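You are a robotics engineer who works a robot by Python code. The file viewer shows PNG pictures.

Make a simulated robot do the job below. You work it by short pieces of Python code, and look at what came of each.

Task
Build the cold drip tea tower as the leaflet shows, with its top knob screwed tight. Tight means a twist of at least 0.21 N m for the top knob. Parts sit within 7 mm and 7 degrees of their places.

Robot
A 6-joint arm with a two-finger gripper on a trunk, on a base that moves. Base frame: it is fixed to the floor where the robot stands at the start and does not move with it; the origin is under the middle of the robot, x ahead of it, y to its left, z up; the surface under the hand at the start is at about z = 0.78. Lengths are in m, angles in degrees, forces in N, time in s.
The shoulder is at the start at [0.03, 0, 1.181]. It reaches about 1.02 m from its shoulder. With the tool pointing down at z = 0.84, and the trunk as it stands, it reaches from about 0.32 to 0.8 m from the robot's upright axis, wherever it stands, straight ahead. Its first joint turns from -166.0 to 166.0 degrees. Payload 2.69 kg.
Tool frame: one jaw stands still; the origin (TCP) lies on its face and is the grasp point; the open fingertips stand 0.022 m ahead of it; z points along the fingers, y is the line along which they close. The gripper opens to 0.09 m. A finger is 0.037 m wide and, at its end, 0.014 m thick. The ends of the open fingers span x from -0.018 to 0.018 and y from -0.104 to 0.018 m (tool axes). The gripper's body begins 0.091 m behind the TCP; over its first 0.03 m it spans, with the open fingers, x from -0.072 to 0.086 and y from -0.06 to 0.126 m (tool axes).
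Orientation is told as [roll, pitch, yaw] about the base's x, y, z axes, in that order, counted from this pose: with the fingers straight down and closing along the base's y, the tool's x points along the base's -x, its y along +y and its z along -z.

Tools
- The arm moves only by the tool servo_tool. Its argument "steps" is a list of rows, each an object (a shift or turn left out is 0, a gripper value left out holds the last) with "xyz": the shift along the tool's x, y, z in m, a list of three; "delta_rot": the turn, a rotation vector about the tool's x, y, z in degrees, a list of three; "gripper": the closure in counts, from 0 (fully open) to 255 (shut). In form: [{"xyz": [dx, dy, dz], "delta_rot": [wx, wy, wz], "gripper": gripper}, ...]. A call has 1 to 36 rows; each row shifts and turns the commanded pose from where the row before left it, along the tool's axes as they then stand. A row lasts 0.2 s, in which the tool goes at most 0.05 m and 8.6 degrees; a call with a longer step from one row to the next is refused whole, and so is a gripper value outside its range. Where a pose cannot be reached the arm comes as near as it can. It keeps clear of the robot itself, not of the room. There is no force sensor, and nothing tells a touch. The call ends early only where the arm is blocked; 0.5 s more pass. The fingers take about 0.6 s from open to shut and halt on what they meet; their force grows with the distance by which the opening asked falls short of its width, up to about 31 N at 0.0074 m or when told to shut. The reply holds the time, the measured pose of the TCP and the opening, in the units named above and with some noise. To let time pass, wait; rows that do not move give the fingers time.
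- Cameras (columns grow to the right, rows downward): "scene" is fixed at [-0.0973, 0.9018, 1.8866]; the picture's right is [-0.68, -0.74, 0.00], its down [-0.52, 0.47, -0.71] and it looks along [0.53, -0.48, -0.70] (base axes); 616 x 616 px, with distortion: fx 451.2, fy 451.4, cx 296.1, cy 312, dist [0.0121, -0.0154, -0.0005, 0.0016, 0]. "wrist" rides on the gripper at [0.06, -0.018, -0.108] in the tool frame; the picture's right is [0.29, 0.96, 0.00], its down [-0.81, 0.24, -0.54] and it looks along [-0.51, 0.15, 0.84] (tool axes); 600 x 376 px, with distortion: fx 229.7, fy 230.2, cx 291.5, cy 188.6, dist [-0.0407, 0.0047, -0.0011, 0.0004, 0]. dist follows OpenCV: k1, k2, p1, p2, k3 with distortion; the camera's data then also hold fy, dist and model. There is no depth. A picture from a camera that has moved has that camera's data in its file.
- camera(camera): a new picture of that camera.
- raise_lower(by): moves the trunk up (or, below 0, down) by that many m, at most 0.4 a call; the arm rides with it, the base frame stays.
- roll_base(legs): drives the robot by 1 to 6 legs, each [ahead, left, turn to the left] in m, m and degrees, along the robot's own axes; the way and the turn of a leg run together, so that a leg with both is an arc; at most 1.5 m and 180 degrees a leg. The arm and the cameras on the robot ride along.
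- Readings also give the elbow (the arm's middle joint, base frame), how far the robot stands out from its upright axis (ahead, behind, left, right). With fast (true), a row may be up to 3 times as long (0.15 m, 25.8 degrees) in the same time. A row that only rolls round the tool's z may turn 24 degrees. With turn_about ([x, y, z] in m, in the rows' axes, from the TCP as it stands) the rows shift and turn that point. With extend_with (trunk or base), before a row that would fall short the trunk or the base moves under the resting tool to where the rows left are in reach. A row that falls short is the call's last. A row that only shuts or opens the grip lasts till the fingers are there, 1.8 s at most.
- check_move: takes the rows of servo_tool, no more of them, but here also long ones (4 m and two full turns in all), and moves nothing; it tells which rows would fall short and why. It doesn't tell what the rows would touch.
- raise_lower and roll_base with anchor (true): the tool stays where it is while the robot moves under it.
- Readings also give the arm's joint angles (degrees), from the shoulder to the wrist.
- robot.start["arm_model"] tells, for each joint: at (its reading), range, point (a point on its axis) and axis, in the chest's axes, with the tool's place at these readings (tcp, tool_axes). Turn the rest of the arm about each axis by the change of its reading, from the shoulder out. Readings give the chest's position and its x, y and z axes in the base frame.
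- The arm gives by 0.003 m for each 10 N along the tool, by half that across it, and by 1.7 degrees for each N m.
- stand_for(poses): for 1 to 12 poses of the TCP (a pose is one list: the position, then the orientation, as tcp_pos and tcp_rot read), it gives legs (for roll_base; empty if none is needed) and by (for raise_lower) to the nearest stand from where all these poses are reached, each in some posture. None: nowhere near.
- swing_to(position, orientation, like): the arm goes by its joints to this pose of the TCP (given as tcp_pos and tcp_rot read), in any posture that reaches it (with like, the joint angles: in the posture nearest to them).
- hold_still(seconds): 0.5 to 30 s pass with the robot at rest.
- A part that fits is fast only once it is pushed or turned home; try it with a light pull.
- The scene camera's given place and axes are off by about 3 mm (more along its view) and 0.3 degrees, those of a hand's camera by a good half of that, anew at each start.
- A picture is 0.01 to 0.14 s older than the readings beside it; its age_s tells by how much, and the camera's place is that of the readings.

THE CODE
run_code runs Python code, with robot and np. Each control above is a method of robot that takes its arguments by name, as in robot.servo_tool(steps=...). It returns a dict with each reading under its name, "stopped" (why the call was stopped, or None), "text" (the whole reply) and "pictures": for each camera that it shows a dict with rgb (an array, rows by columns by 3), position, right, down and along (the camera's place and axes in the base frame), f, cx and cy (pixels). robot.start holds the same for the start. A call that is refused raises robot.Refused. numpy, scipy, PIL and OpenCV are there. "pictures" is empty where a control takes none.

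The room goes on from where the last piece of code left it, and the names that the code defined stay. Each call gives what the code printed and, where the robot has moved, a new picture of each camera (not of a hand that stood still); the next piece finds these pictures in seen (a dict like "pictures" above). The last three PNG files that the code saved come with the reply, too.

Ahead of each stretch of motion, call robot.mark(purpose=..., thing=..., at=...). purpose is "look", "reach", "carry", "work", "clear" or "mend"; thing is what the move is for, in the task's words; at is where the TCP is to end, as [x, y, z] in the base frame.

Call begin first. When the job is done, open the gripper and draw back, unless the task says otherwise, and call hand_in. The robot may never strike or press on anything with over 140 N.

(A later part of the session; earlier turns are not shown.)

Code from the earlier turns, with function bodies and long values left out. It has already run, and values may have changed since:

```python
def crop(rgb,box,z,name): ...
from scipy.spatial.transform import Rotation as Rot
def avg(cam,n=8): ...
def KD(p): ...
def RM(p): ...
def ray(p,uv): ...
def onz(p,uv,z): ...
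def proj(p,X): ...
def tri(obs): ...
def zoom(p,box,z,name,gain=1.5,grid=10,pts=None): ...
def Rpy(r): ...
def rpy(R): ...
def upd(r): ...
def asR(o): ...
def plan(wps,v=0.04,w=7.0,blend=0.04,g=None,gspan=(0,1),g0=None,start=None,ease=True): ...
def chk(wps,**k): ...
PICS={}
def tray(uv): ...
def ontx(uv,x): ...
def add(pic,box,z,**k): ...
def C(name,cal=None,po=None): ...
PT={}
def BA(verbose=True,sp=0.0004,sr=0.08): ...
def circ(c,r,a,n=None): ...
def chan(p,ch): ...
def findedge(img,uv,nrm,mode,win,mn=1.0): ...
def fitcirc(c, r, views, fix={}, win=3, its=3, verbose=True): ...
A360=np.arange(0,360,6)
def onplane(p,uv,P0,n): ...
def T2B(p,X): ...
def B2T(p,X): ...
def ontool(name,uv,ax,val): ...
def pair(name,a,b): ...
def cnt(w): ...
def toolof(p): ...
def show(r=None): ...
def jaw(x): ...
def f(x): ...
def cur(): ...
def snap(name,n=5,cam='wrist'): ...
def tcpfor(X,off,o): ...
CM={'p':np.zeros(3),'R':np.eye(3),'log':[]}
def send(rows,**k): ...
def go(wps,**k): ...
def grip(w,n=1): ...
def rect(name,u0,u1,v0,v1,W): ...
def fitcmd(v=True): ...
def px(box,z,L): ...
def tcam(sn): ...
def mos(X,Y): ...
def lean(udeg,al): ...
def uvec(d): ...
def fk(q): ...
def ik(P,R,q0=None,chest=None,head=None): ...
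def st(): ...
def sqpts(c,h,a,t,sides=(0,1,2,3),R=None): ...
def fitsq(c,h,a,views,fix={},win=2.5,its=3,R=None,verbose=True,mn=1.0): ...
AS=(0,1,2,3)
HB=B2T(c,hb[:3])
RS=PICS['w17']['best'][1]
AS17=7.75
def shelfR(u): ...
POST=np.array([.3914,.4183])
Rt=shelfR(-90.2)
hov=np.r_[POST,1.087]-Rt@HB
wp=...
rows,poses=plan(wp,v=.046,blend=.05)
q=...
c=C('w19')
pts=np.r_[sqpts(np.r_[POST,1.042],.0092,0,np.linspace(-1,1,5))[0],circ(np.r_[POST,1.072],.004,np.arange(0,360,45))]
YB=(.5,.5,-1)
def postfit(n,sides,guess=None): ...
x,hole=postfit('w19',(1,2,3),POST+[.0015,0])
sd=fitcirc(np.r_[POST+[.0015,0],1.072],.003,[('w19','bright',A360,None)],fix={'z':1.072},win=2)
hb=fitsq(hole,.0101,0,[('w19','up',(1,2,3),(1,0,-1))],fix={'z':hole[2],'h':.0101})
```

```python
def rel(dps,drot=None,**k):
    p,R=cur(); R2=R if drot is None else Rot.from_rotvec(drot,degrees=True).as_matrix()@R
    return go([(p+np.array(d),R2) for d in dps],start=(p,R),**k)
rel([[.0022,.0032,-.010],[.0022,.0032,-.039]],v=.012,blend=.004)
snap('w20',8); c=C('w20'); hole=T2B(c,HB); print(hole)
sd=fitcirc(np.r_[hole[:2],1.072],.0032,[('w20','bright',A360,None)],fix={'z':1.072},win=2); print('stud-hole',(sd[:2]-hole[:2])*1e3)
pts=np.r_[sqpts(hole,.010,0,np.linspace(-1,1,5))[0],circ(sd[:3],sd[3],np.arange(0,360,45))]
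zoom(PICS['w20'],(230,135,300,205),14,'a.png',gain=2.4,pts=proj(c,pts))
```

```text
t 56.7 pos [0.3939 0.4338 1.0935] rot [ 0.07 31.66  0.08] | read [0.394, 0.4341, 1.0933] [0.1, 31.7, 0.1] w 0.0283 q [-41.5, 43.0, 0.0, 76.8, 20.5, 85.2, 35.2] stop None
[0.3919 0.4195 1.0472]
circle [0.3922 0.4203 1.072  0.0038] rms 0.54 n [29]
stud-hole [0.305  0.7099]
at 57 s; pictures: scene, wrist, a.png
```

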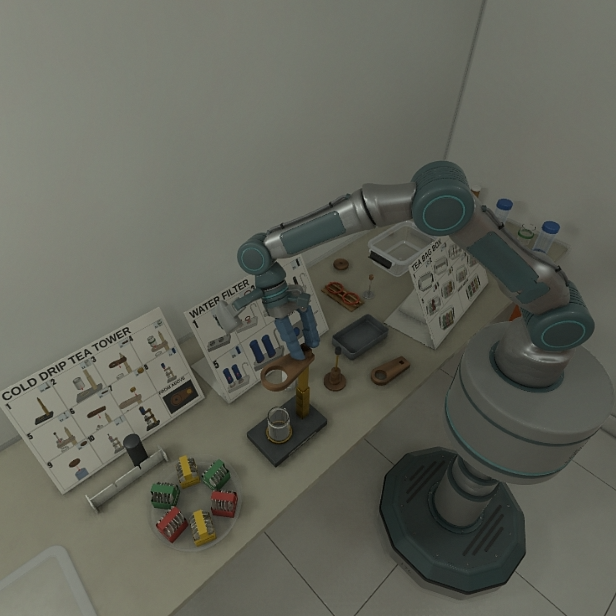

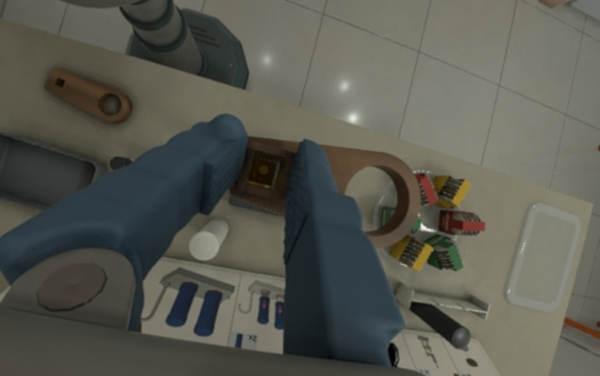

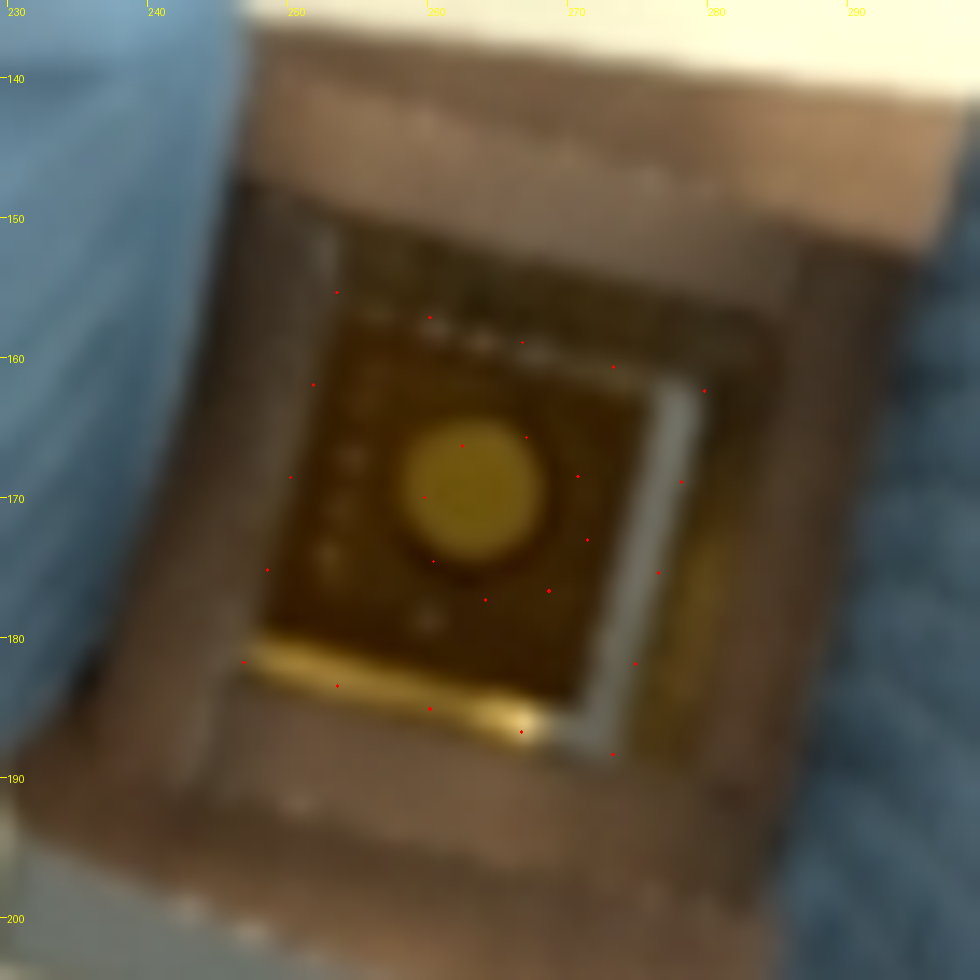

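```python
def stud(n,uv=None,z=1.072):
    c=C(n); hole=T2B(c,HB); g=np.r_[hole[:2],z] if uv is None else onz(c,uv,z)
    sd=fitcirc(g,.0032,[(n,'down',A360,None)],fix={'z':z},win=2.5); print('hole',hole,'stud-hole',(sd[:2]-hole[:2])*1e3); return sd,hole
sd,hole=stud('w20',(263.3,169.4))
c=C('w20'); print('cam',c['position'])
print('post right edge',onz(c,px((230,135),14,[(652,400),(585,690)]),1.042),'hole right edge',onz(c,px((230,135),14,[(702,405),(625,730)]),hole[2]))
print('post bottom edge',onz(c,px((230,135),14,[(270,655),(530,718)]),1.042))
```

```text
circle [0.3913 0.4185 1.072  0.003 ] rms 0.09 n [60]
hole [0.3919 0.4195 1.0472] stud-hole [-0.6172 -1.0746]
cam [0.3985 0.4159 1.219 ]
post right edge [[0.3826 0.4273 1.042 ]
 [0.3989 0.4276 1.042 ]] hole right edge [[0.3826 0.4296 1.0472]
 [0.4005 0.4298 1.0472]]
post bottom edge [[0.4013 0.4106 1.042 ]
 [0.4011 0.425  1.042 ]]
at 57 s; pictures: none, as the robot has not moved
```

```python
robot.mark(purpose='carry',thing='lower shelf',at=[0.3935,0.433,0.978])
rel([[-.0005,-.001,-.002],[-.0005,-.001,-.028]],v=.007,blend=.001)
snap('w21',5); c=C('w21')
zoom(PICS['w21'],(230,135,300,205),14,'a.png',gain=2.4)
sd,hole=stud('w21')
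```

```text
t 58.2 pos [0.3946 0.4332 1.0655] rot [-0.19 31.55 -0.02] | read [0.3946, 0.4334, 1.0643] [-0.2, 31.5, 0.0] w 0.0283 q [-41.7, 44.7, 0.0, 78.2, 20.4, 82.1, 34.3] stop None
circle [0.3931 0.419  1.072  0.0031] rms 0.27 n [55]
hole [0.3927 0.4189 1.0203] stud-hole [0.3684 0.0721]
at 58 s; pictures: scene, wrist, a.png
```

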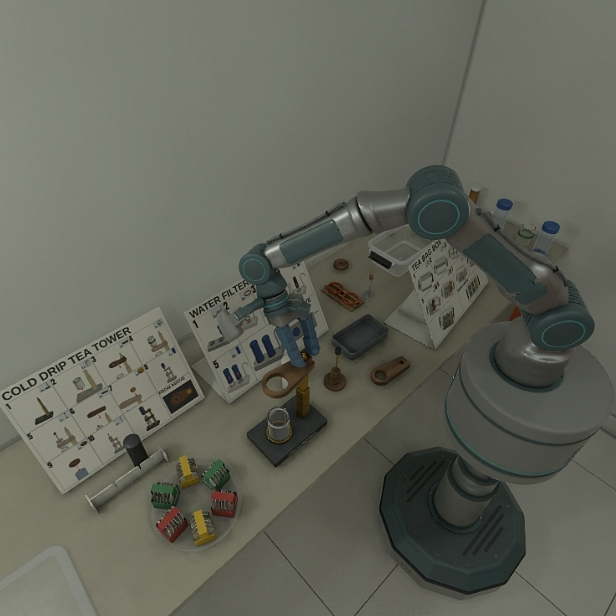

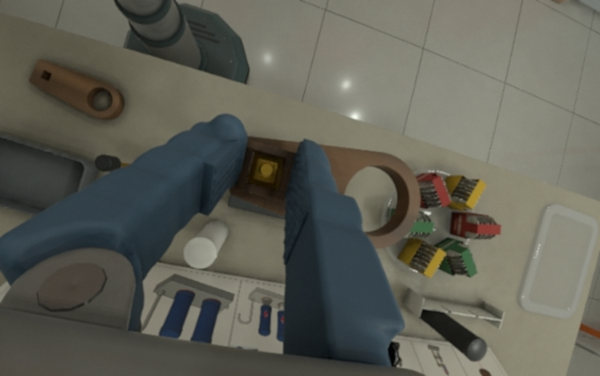

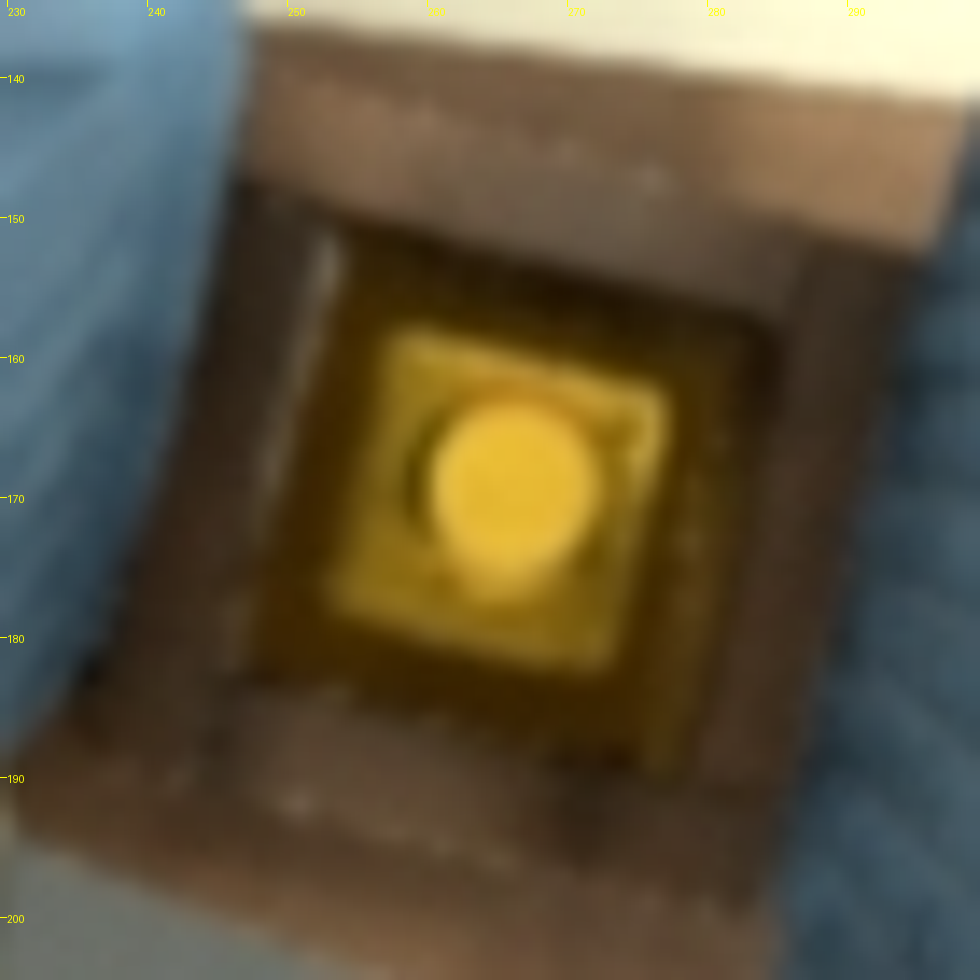

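```python
rel([[0,0,-.086]],v=.012)
snap('w22',5); snap('s22',6,'scene')
print(T2B(C('w22'),HB))
zoom(PICS['s22'],(250,340,340,450),9,'b.png',gain=1.8)
zoom(PICS['w22'],(180,80,440,270),5,'a.png',gain=2.2)
print(fitcmd(4))
```

```text
t 60.4 pos [0.3941 0.4338 0.9809] rot [-0.07 31.51  0.07] | read [0.3942, 0.4335, 0.9806] [-0.1, 31.5, 0.1] w 0.0283 q [-41.6, 51.4, 0.0, 79.9, 21.1, 74.3, 31.1] stop None
[0.3921 0.42   0.9347]
[-0.5 -1.2 -1.4] [ 0.   -0.12  0.16]
[-1.4 -0.9 -0.9] [ 0.01 -0.06  0.21]
[-0.2 -0.5 -0.9] [-0.21 -0.17  0.24]
[-0.5 -0.2  0.5] [-0.12 -0.2   0.28]
(array([0.3945, 0.434 , 0.9804]), array([[-0.8507,  0.0029, -0.5257],
       [ 0.002 ,  1.    ,  0.0023],
       [ 0.5257,  0.0009, -0.8507]]))
at 60 s; pictures: scene, wrist, b.png, a.png
```

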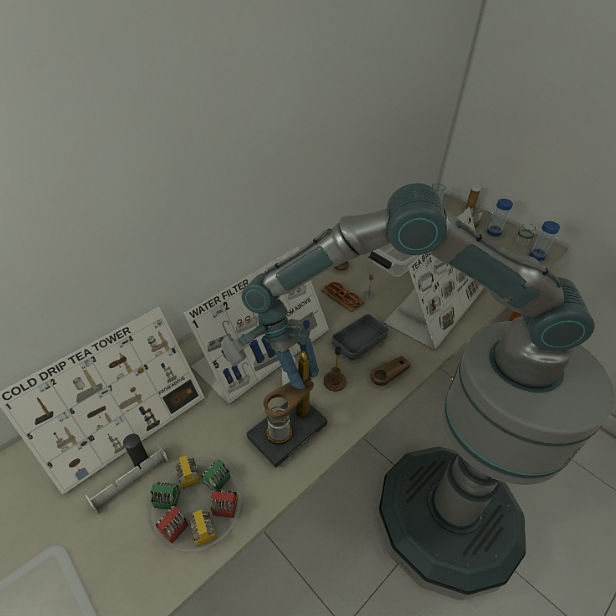

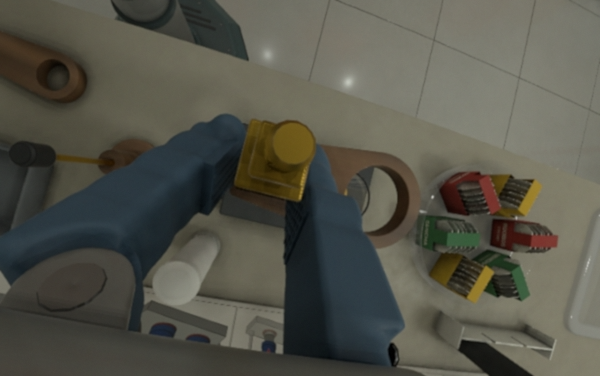

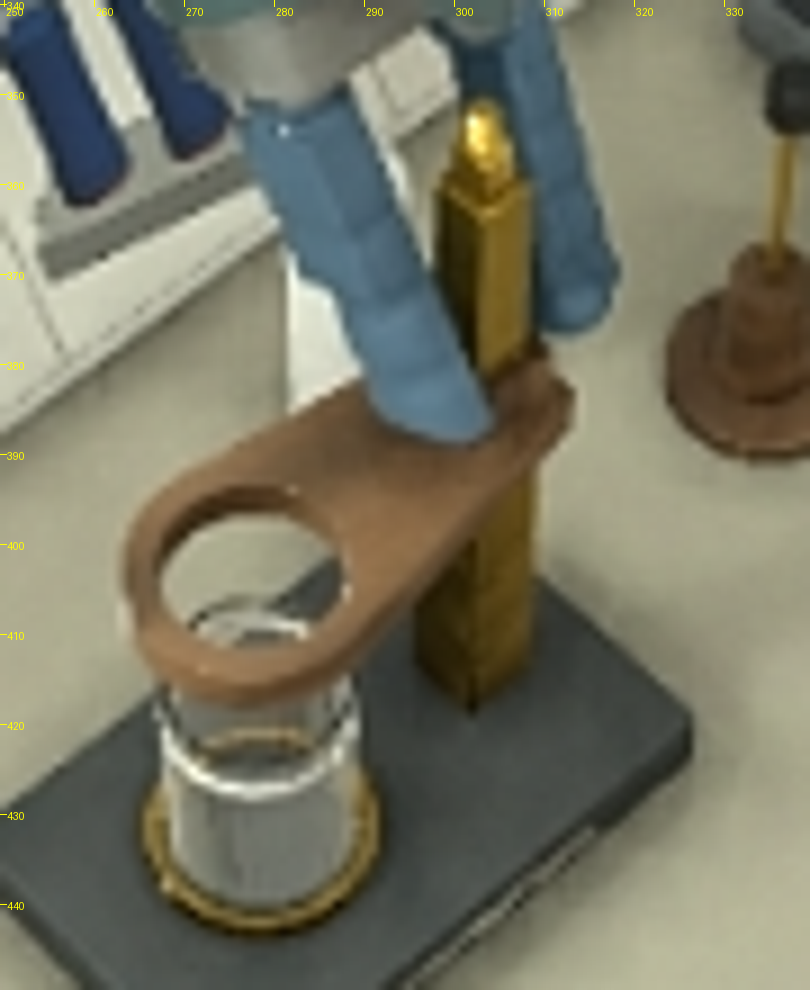

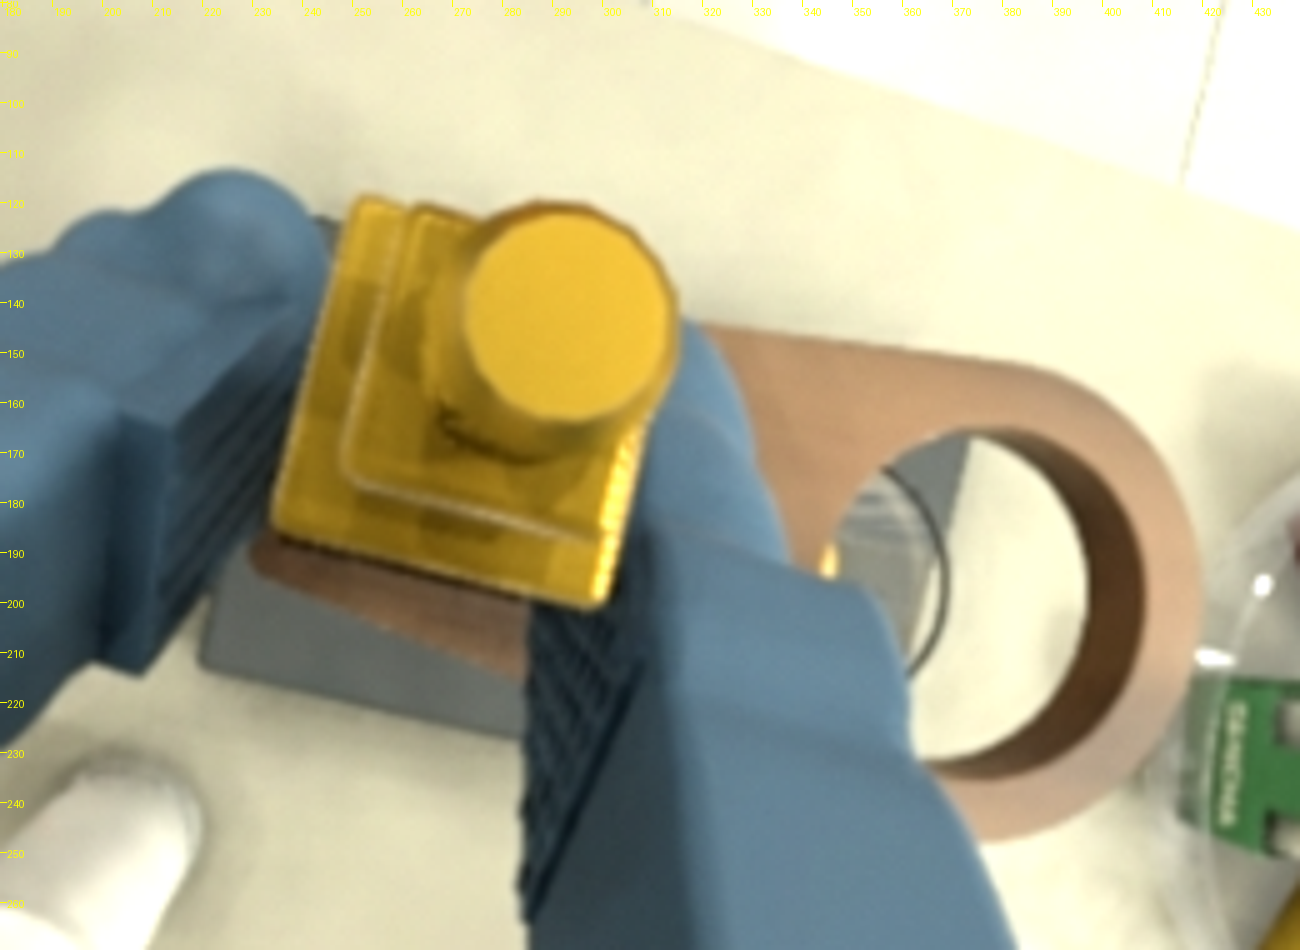

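```python
def studdist(n,uv):
    c=C(n); sd=fitcirc(onz(c,uv,1.072),.003,[(n,'down',np.arange(120,330,6),None)],fix={'r':.003},win=3,its=4); print('stud above TCP',sd[2]-c['tp'][2], sd[:2]-c['tp'][:2]); return sd
studdist('w22',(293.5,142))
rel([[0,0,-.005]],v=.003)
snap('w23',3); studdist('w23',(296,139))
zoom(PICS['w23'],(180,80,440,270),5,'a.png',gain=2.2)
```

```text
circle [0.392  0.4204 1.0726 0.003 ] rms 0.14 n [35]
stud above TCP 0.09145779585171454 [-0.002  -0.0137]
t 61.3 pos [0.394  0.4324 0.9774] rot [-0.15 31.77 -0.04] | read [0.3932, 0.4318, 0.9771] [-0.2, 31.8, -0.1] w 0.0283 q [-41.6, 52.0, 0.0, 79.4, 21.1, 74.5, 31.2] stop None
circle [0.3928 0.4192 1.0719 0.003 ] rms 0.14 n [35]
stud above TCP 0.09421684171448264 [-0.002  -0.0138]
at 61 s; pictures: scene, wrist, a.png
```

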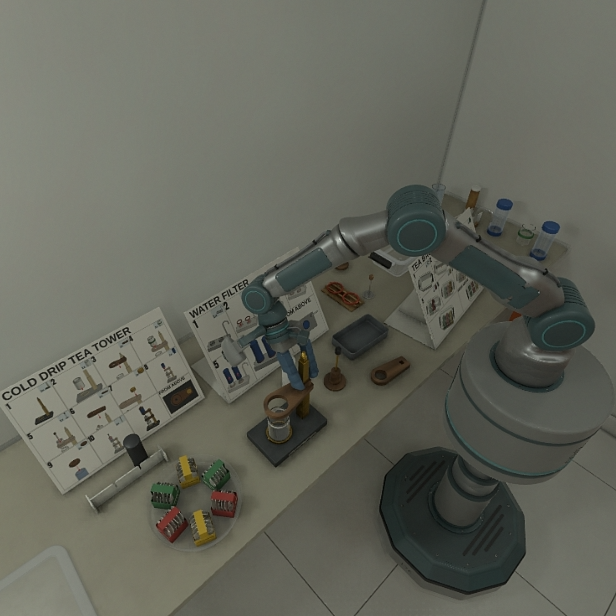

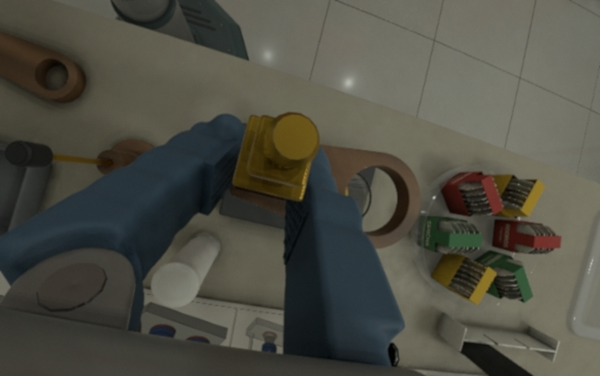

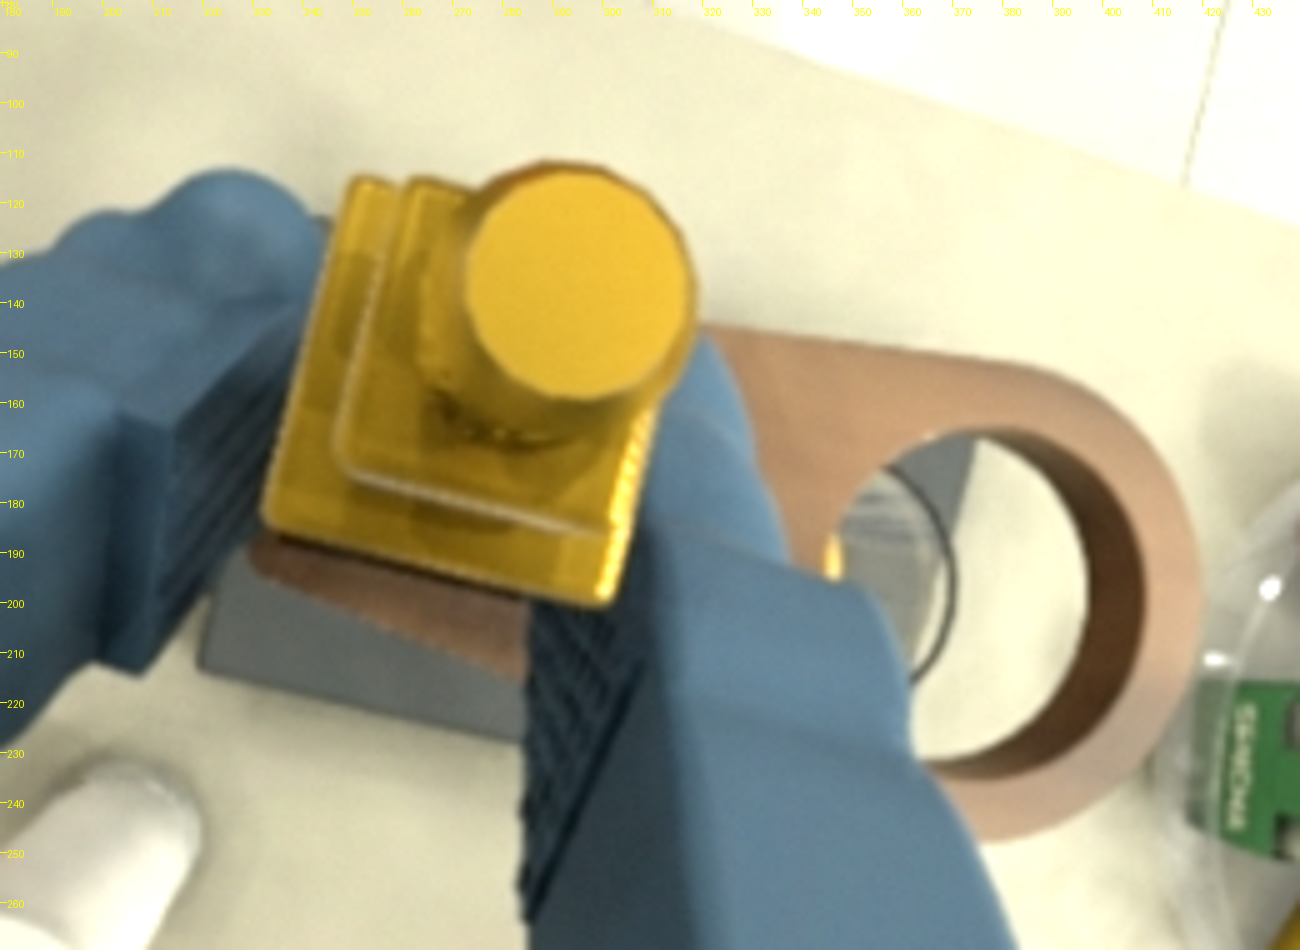

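```python
robot.mark(purpose='clear',thing='lower shelf',at=[0.45,0.436,1.12])
grip(0.042)
p,R=cur()
go([(p+[0.008,0.003,0.015],R),(p+[0.045,0.003,0.08],R),(p+[0.055,0.0,0.15],R)],v=.035,blend=.015)
snap('w24',6); snap('s24',6,'scene')
zoom(PICS['w24'],(0,0,600,376),2.4,'a.png',grid=50)
zoom(PICS['s24'],(470,180,580,290),10,'b.png',gain=1.8)
zoom(PICS['w15'],(140,0,600,130),3.2,'c.png',gain=2.2,grid=20)
```

```text
t 62.4 pos [0.3942 0.4337 0.9748] rot [ 0.2  31.42  0.17] | read [0.3939, 0.4343, 0.9748] [0.1, 31.5, 0.1] w 0.0416 q [-41.6, 51.8, 0.0, 80.1, 21.3, 73.6, 30.8] stop None
t 64.2 pos [0.45   0.4332 1.1252] rot [ 0.15 31.38  0.06] | read [0.45, 0.4334, 1.1242] [0.1, 31.4, 0.0] w 0.0416 q [-38.6, 47.4, 0.0, 63.3, 19.1, 94.2, 35.6] stop None
at 64 s; pictures: scene, wrist, a.png, b.png, c.png
```

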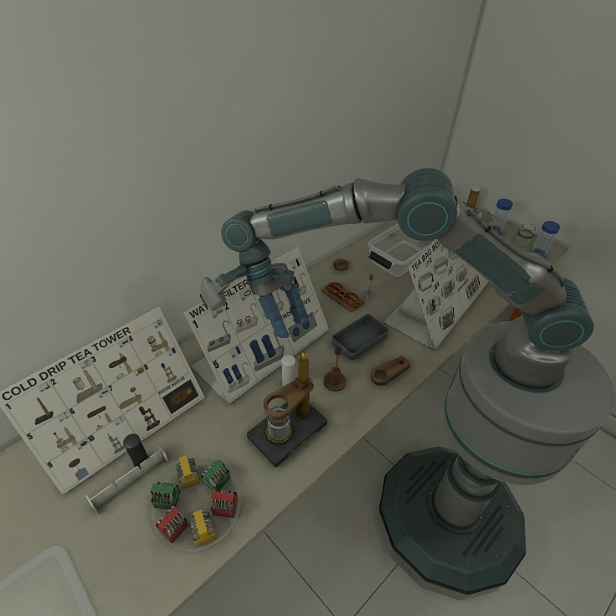

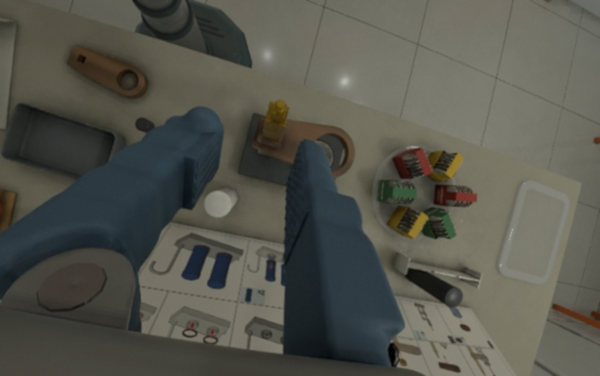

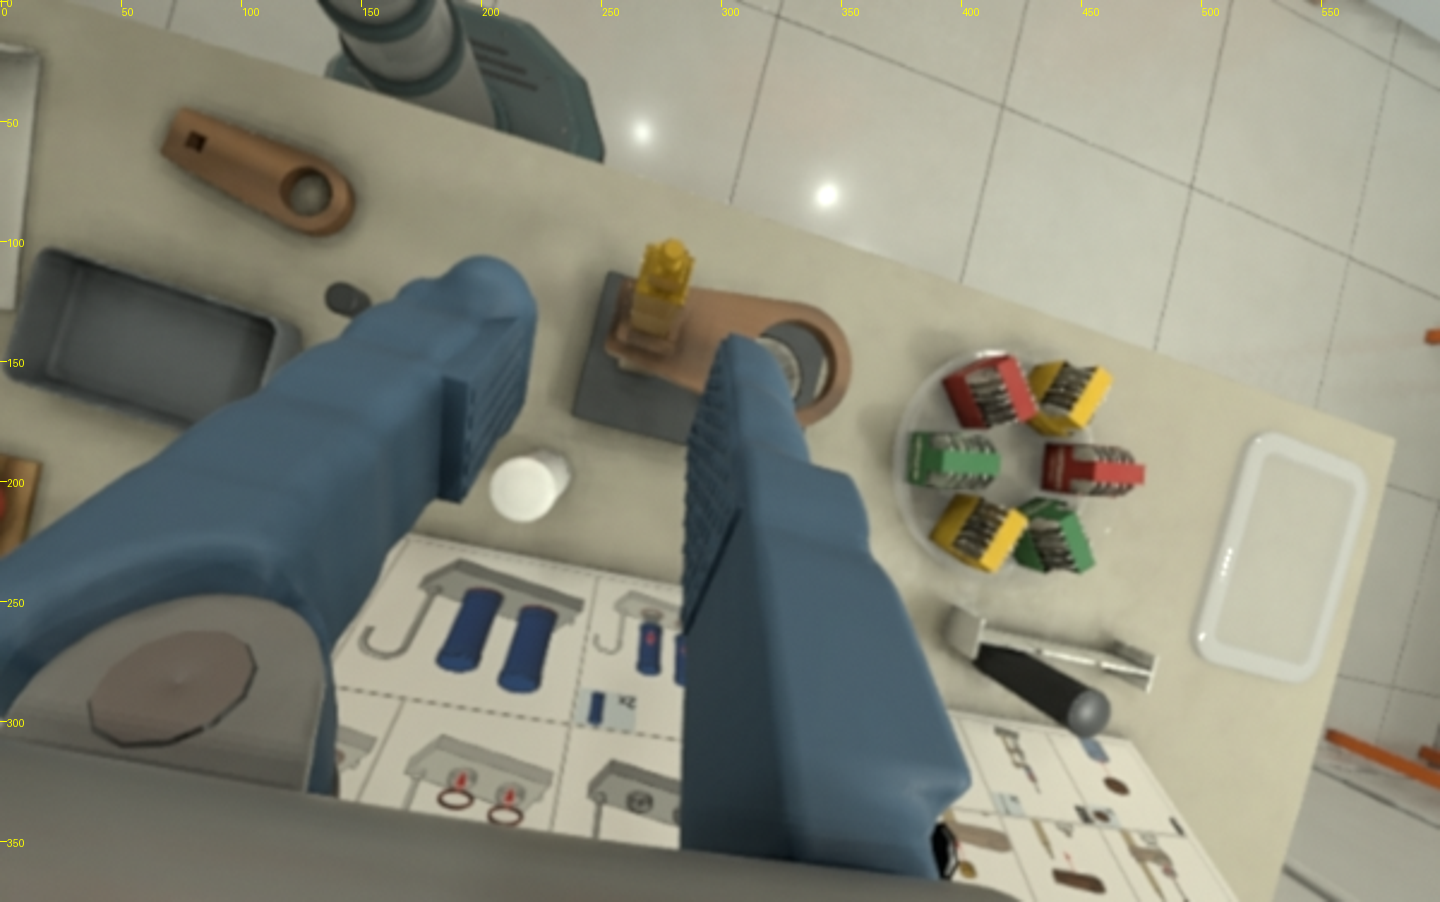

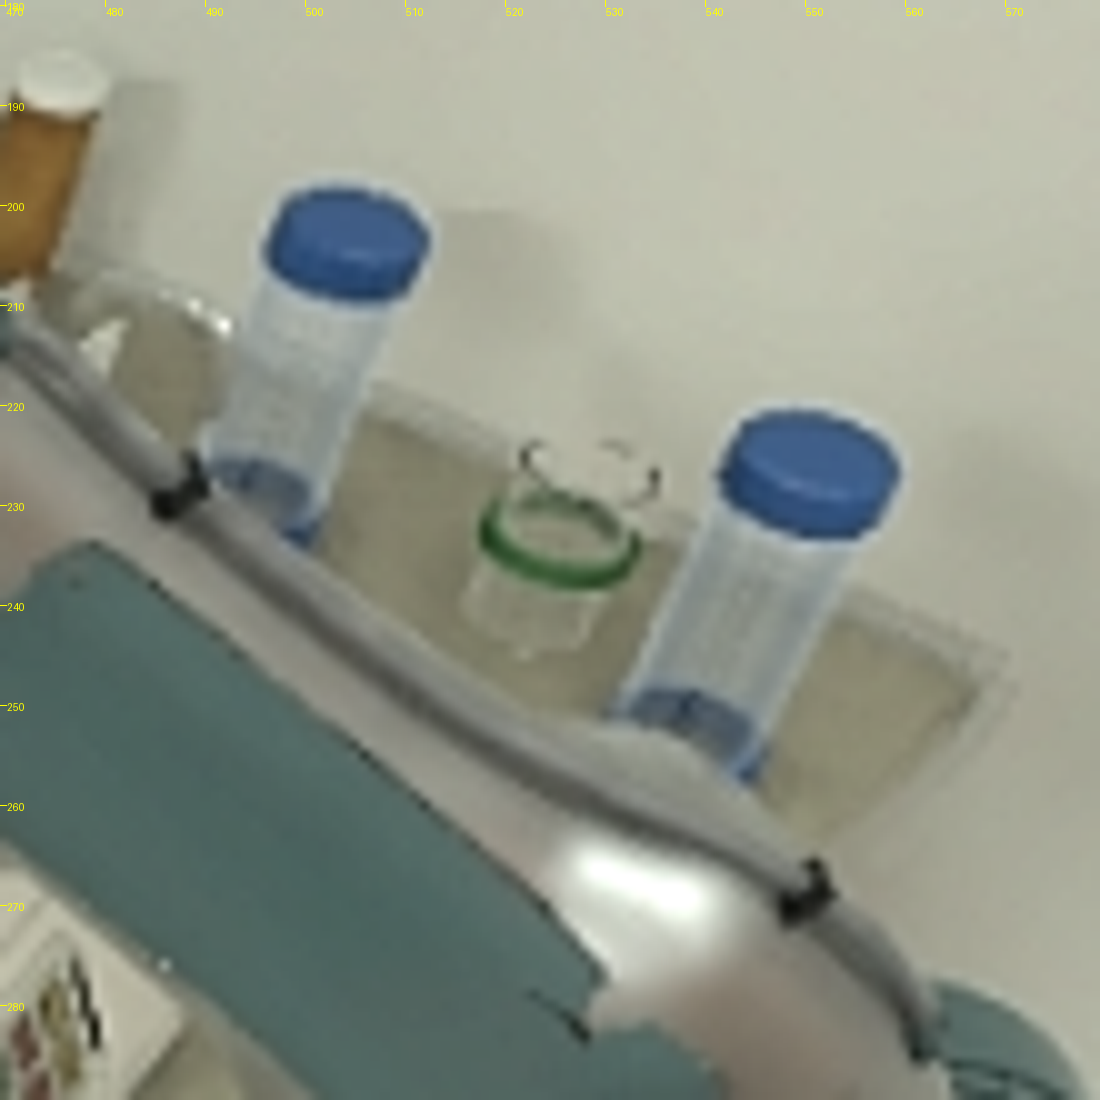

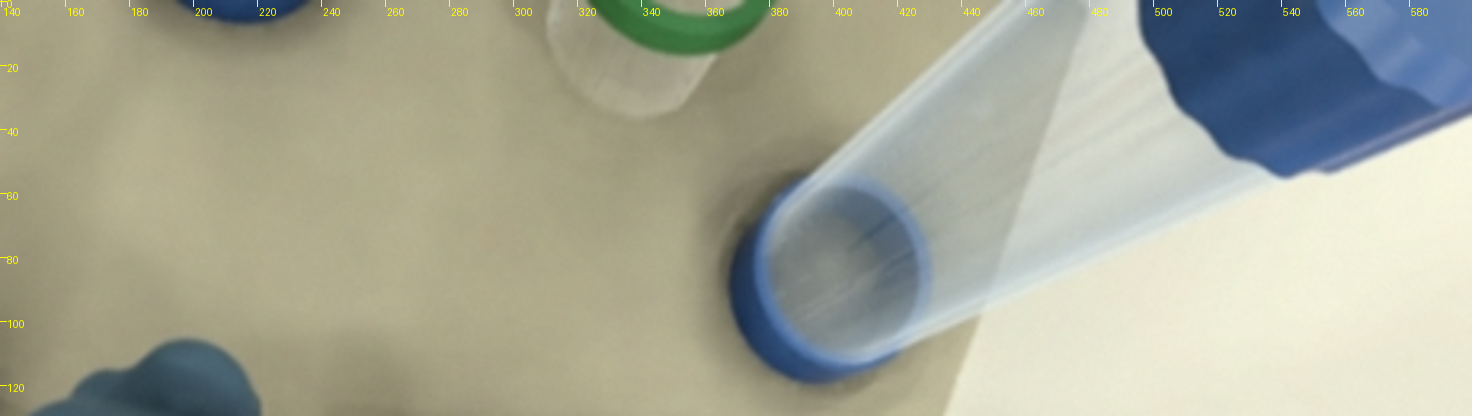

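```python
s24=C('s24'); s14=C('s14')
def vfind(c,uv,xy):
    d=ray(c,uv); t=((np.array(xy)-c['position'][:2])@d[:2])/(d[:2]@d[:2]); X=c['position']+t*d; return X
A0,e=tri([(C('w15'),px((140,0),3.2,(843,268))),(s24,px((470,180),10,(688,728)))]); print('A ring',A0,e)
print('A top',vfind(s24,px((470,180),10,(812,458)),A0[:2]))
B0,e=tri([(C('w14'),px((0,0),2.4,(275,205))),(s14,px((410,180),8,(682,397)))]); print('B ring',B0,e)
print('B top',vfind(s24,px((470,180),10,(350,225)),B0[:2]))
K0,e=tri([(C('w14'),px((0,0),2.4,(318,14))),(s24,px((470,180),10,(560,537)))]); print('basket flange',K0,e)
GR=(-.5,1,-.5)
fl=fitcirc(K0,.03,[('s24','down',np.arange(60,240,8),GR),('w14','down',np.arange(-20,90,6),GR),('w15','down',np.arange(40,130,6),GR)])
print('basket rim',vfind(s24,px((470,180),10,(590,474)),fl[:2]),'bottom',onz(C('w15'),px((140,0),3.2,[(549,40),(640,117),(700,88)]),.781))
print('side wall',onz(s24,px((470,180),10,[(370,412),(520,478),(980,690)]),.781))
print('tap foot',onz(C('w14'),px((120,150),7,(598,292)),.815),onz(C('w15'),(70,133),.815))
print('tap spout',tri([(C('w14'),px((120,150),7,(610,445))),(s14,px((410,180),8,(668,275)))]))
print('tap arc',tri([(C('w14'),px((120,150),7,(440,750))),(s14,px((410,180),8,(590,228)))]))
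print('edge',onz(C('w24'),px((0,0),2.4,[(100,20),(605,162),(1390,438)]),.781))
```

```text
A ring [ 0.3013 -0.7771  0.7974] [array([ 1.2, -0.6]), array([-0.3,  0.1])]
A top [ 0.302  -0.7769  0.9234]
B ring [ 0.4997 -0.7977  0.7969] [array([-0.4,  0.3]), array([0.1, 0.1])]
B top [ 0.5017 -0.797   0.9258]
basket flange [ 0.3851 -0.8011  0.8372] [array([ 2.2, -4. ]), array([-0.9, -0.6])]
circle [ 0.386  -0.8181  0.8211  0.0315] rms 0.54 n [23, 7, 11]
basket rim [ 0.3848 -0.8184  0.8563] bottom [[ 0.4074 -0.8073  0.781 ]
 [ 0.3734 -0.7993  0.781 ]
 [ 0.3596 -0.8169  0.781 ]]
side wall [[ 0.508  -0.9191  0.781 ]
 [ 0.4389 -0.9197  0.781 ]
 [ 0.239  -0.9149  0.781 ]]
tap foot [ 0.5355 -0.6193  0.815 ] [ 0.53  -0.62   0.815]
tap spout (array([ 0.4588, -0.6269,  0.9533]), [array([-8.2,  8.4]), array([1.2, 2.6])])
tap arc (array([ 0.5014, -0.616 ,  0.9686]), [array([-4.3,  4.1]), array([0.3, 1.4])])
edge [[ 0.2507 -0.0384  0.781 ]
 [ 0.2415  0.352   0.781 ]
 [ 0.2474  1.2619  0.781 ]]
at 64 s; pictures: none, as the robot has not moved
```

```python
def resetcmd():
    CM['p']=np.zeros(3);CM['R']=np.eye(3);CM['log']=[(np.zeros(3),np.eye(3),*cur(),None)]
def roll(legs,**k):
    r=upd(robot.roll_base(legs=legs,**k)); resetcmd(); show(r); print('base',r['robot x, y, heading'],r['chest position'],r['chest axes'][0]); return r
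robot.mark(purpose='reach',thing='tea basket',at=[0.376,-0.796,0.848])
roll([[0,-0.15,0]])
Gb=np.array([.386,-.818,0])+Rpy([0,0,25])@[0,.027,0]
wp=[([0.48,0.0,1.16],[0,20,8]),([0.42,-0.45,1.14],[0,5,20]),([Gb[0],Gb[1]+.03,1.06],[0,0,25]),([Gb[0],Gb[1],.96],[0,0,25])]
chk(wp,v=.046,blend=.05)
print(ik([Gb[0],Gb[1],.848],[0,0,25],[60,60,0,60,0,60,-90])[:2],ik([.374,.522,1.06],[0,0,45],[-60,60,0,60,0,60,0])[:2])
```

```text
t 65.9 pos [0.4496 0.2828 1.1241] rot [ 0.23 31.44  0.05] | read [0.4494, 0.2827, 1.1237] [0.2, 31.5, 0.0] w 0.0416 q [-38.6, 47.5, 0.0, 63.4, 19.2, 94.2, 35.6] stop None
base [-0.0025, -0.1485, 0.0] [0.0025, -0.1472, 1.1808] [1.0, -0.0014, -0.0031]
28 every row is in reach
(array([ 61.9,  73.4,   0. ,  50.3,   0.2,  56.4, -87.1]), np.True_) (array([-62.8,  61.7,   0. ,  40.1,   0. ,  78. ,  17.8]), np.True_)
at 66 s; pictures: scene, wrist
```

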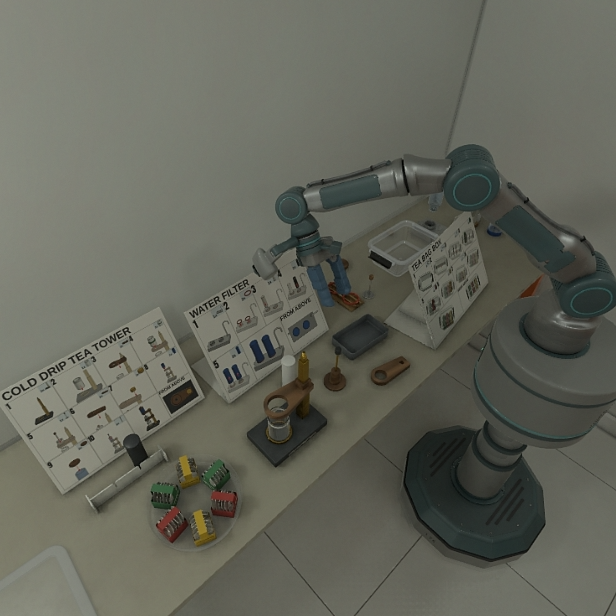

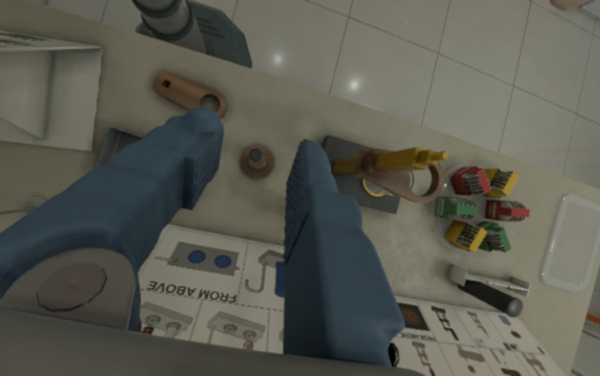

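```python
snap('w25',6)
go(wp,v=.046,blend=.05,g=cnt(.064))
snap('w26',6)
zoom(PICS['w26'],(0,0,600,376),2.4,'a.png',gain=2,grid=50)
zoom(PICS['w25'],(130,50,470,230),4.2,'b.png',gain=1.8,grid=10,pts=proj(C('w25'),np.array([PT[k] for k in('sq1','hold','nknob','ptop','bA','bD','bC')])))
```

```text
t 72.6 pos [ 0.373  -0.794   0.9587] rot [ 0.21  0.16 24.96] | read [0.3734, -0.7935, 0.9587] [0.2, 0.2, 24.9] w 0.0636 q [61.9, 61.9, 0.0, 55.6, -0.2, 62.5, -86.8] stop None
at 73 s; pictures: scene, wrist, a.png, b.png
```

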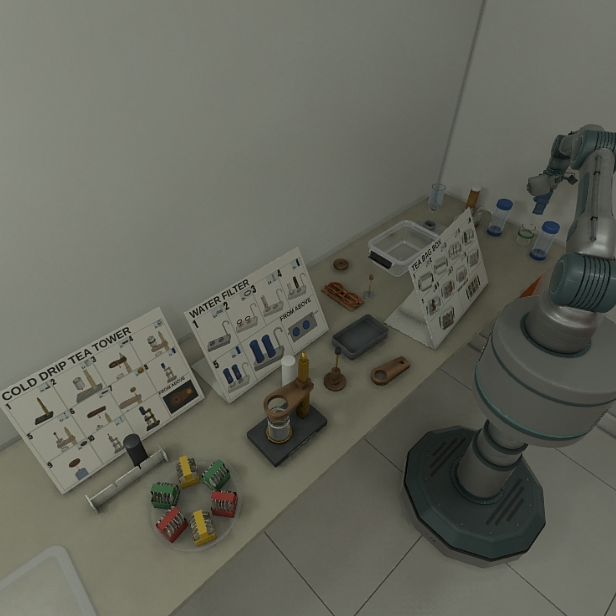

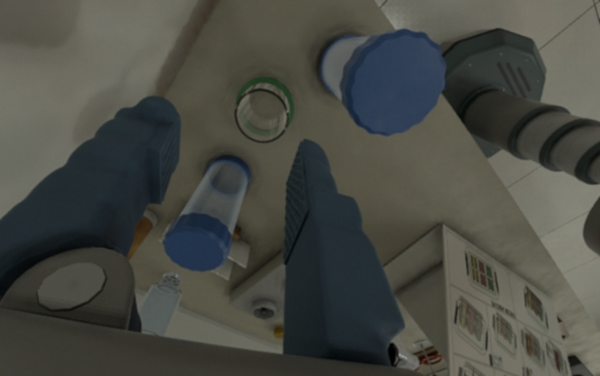

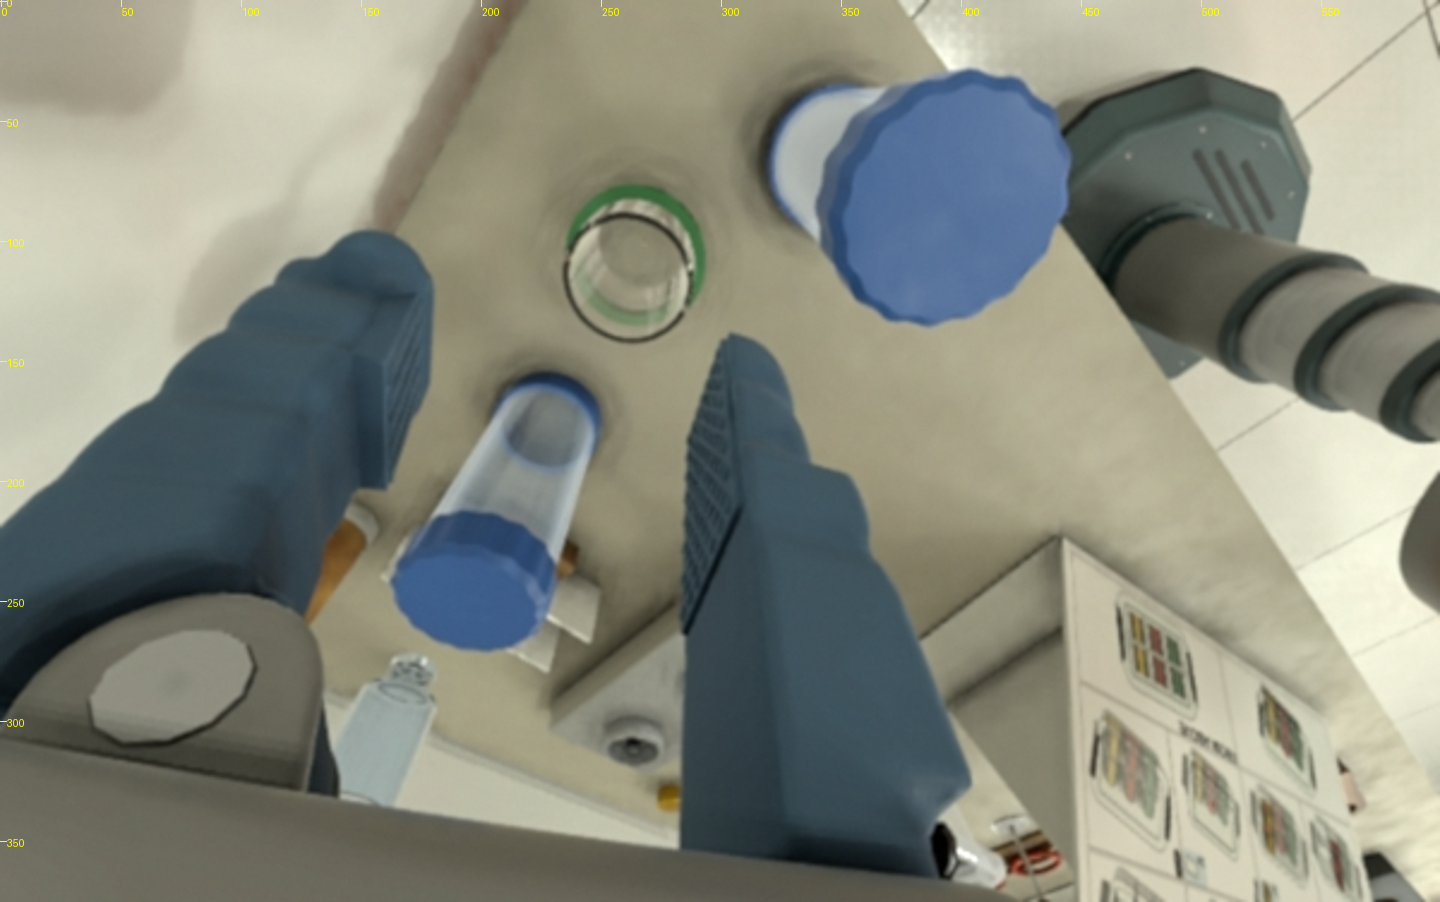

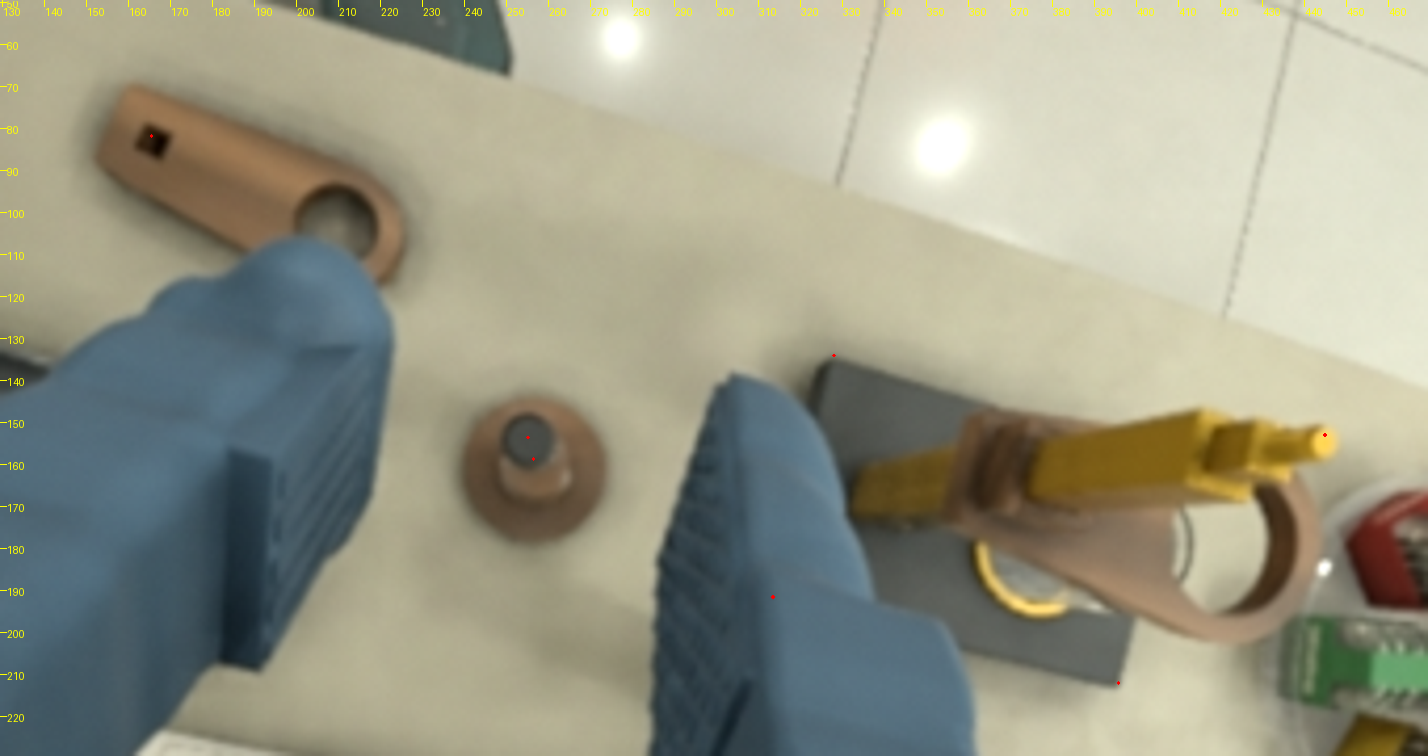

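```python
add('w25',(130,50),4.2,sq1=(153,141),ptop=(1322,442),bC=(1120,686),bA=(833,358))
add('w24',(0,0),2.4,sq1=(196,142),hole1=(306,191),ptop=(672,250),bA=(611,272),bD=(575,413),white=(522,489))
add('w26',(0,0),2.4,tbBR=(1062,536),Atop=(955,202),Btop=(471,597))
add('s24',(470,180),10,Atop=(812,458),Btop=(350,225))
BA(verbose=['sq1','hole1','ptop','bA','bD','tbBR','Atop','Btop'],sp=0.0009,sr=0.12)
c=C('w26'); uv=proj(C('w14'),circ([.386,-.818,.856],.024,A360)); v14=[a for a,(u,v) in zip(A360,uv) if v>3]
rim=fitcirc(onz(c,(261.5,115.5),.856),.024,[('w26','dark',A360,None),('w14','dark',v14,None)])
fl=fitcirc(np.r_[rim[:2],.824],.0305,[('w26','down',np.arange(110,290,6),GR)],fix={'x':rim[0],'y':rim[1]})
zoom(PICS['w26'],(220,65,310,155),11,'a.png',gain=2,pts=proj(c,np.r_[circ(rim[:3],rim[3],A360),circ(fl[:3],fl[3],A360),circ(np.r_[rim[:2],.781],.022,A360)]))
zoom(PICS['w14'],(70,0,190,40),11,'b.png',gain=2,pts=proj(C('w14'),np.r_[circ(rim[:3],rim[3],A360),circ(fl[:3],fl[3],A360),circ(np.r_[rim[:2],.781],.022,A360)]))
zoom(PICS['w15'],(290,0,400,50),11,'c.png',gain=2,pts=proj(C('w15'),np.r_[circ(rim[:3],rim[3],A360),circ(fl[:3],fl[3],A360),circ(np.r_[rim[:2],.781],.022,A360)]))
```

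```text
wrist [ 0.9 -1.6 -0.9] [ 0.5   0.07 -0.08] sd [0.7 0.9 1.2] [0.11 0.08 0.07]
scene [0.1 2.6 3.3] [ 0.25 -0.46 -0.16] sd [2.4 3.1 2.9] [0.13 0.1  0.1 ]
sq1 [0.3235 0.0624 0.7966] {'w2': [0.0, 0.1], 's0': [0.2, 0.2], 'w0': [0.1, -0.4], 'w3': [-0.2, -0.1], 'w14': [-1.2, 1.4], 'w25': [-0.1, -0.2], 'w24': [-0.0, -0.2]}
hole1 [0.3373 0.1458 0.7962] {'w2': [0.2, 0.1], 's0': [0.0, -0.3], 'w0': [0.1, 0.3], 'w3': [0.0, -0.2], 'w14': [0.5, -0.6], 'w24': [0.1, 0.3]}
bA [0.3343 0.3809 0.8052] {'w1': [-0.0, -0.0], 's0': [-0.1, 0.1], 'w5': [0.0, -0.1], 'w25': [0.3, 0.1], 'w24': [-0.2, -0.1]}
bD [0.4512 0.381  0.8036] {'w5': [-0.0, -0.4], 'w1': [0.5, -0.2], 'w13': [0.4, 0.1], 'w24': [-0.2, 1.2]}
ptop [0.3921 0.4187 1.0706] {'w5': [-0.3, 0.1], 's0': [0.3, 0.0], 'w25': [-0.0, 0.0], 'w24': [0.1, -0.2]}
tbBR [ 0.3463 -0.4848  0.7863] {'w14': [0.2, -0.4], 'w0': [0.0, 0.2], 'w26': [-0.0, 0.2]}
Atop [ 0.2987 -0.7761  0.9218] {'w26': [-0.0, 0.1], 's24': [0.4, 0.2]}
Btop [ 0.4996 -0.7971  0.923 ] {'w26': [-0.0, 0.0], 's24': [0.1, 0.2]}
w0 [-0.3  0.7  1.7] [-0.03 -0.04  0.02]
w1 [-0.1 -0.3 -0.6] [0.08 0.01 0.07]
w11 [ 0.2 -1.1 -0.5] [-0.03 -0.01  0.01]
w13 [-0.2  0.5  0.5] [ 0.05  0.03 -0.07]
w14 [ 0.1 -0.1  0.2] [-0.01 -0.01 -0.09]
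w15 [-0.6 -0.  -0.8] [ 0.    0.01 -0.01]
w2 [ 0.3  0.1 -0.1] [-0.02 -0.01 -0.02]
w24 [-0.4  0.4  0.1] [ 0.01 -0.07  0.02]
w25 [-0.2 -0.1 -0.1] [-0.03  0.04 -0.02]
w26 [0.9 0.3 0.4] [ 0.04 -0.03 -0.04]
w3 [-0.4  0.   0.1] [ 0.06 -0.04 -0.  ]
w4 [ 0.8 -0.2 -1.2] [-0.02 -0.06  0.06]
w5 [ 0.1 -0.1  0.6] [0.02 0.06 0.02]
circle [ 0.3861 -0.818   0.8572  0.0234] rms 0.43 n [60, 18]
circle [ 0.3861 -0.818   0.8254  0.0296] rms 0.15 n [30]
at 73 s; pictures: a.png, b.png, c.png
```

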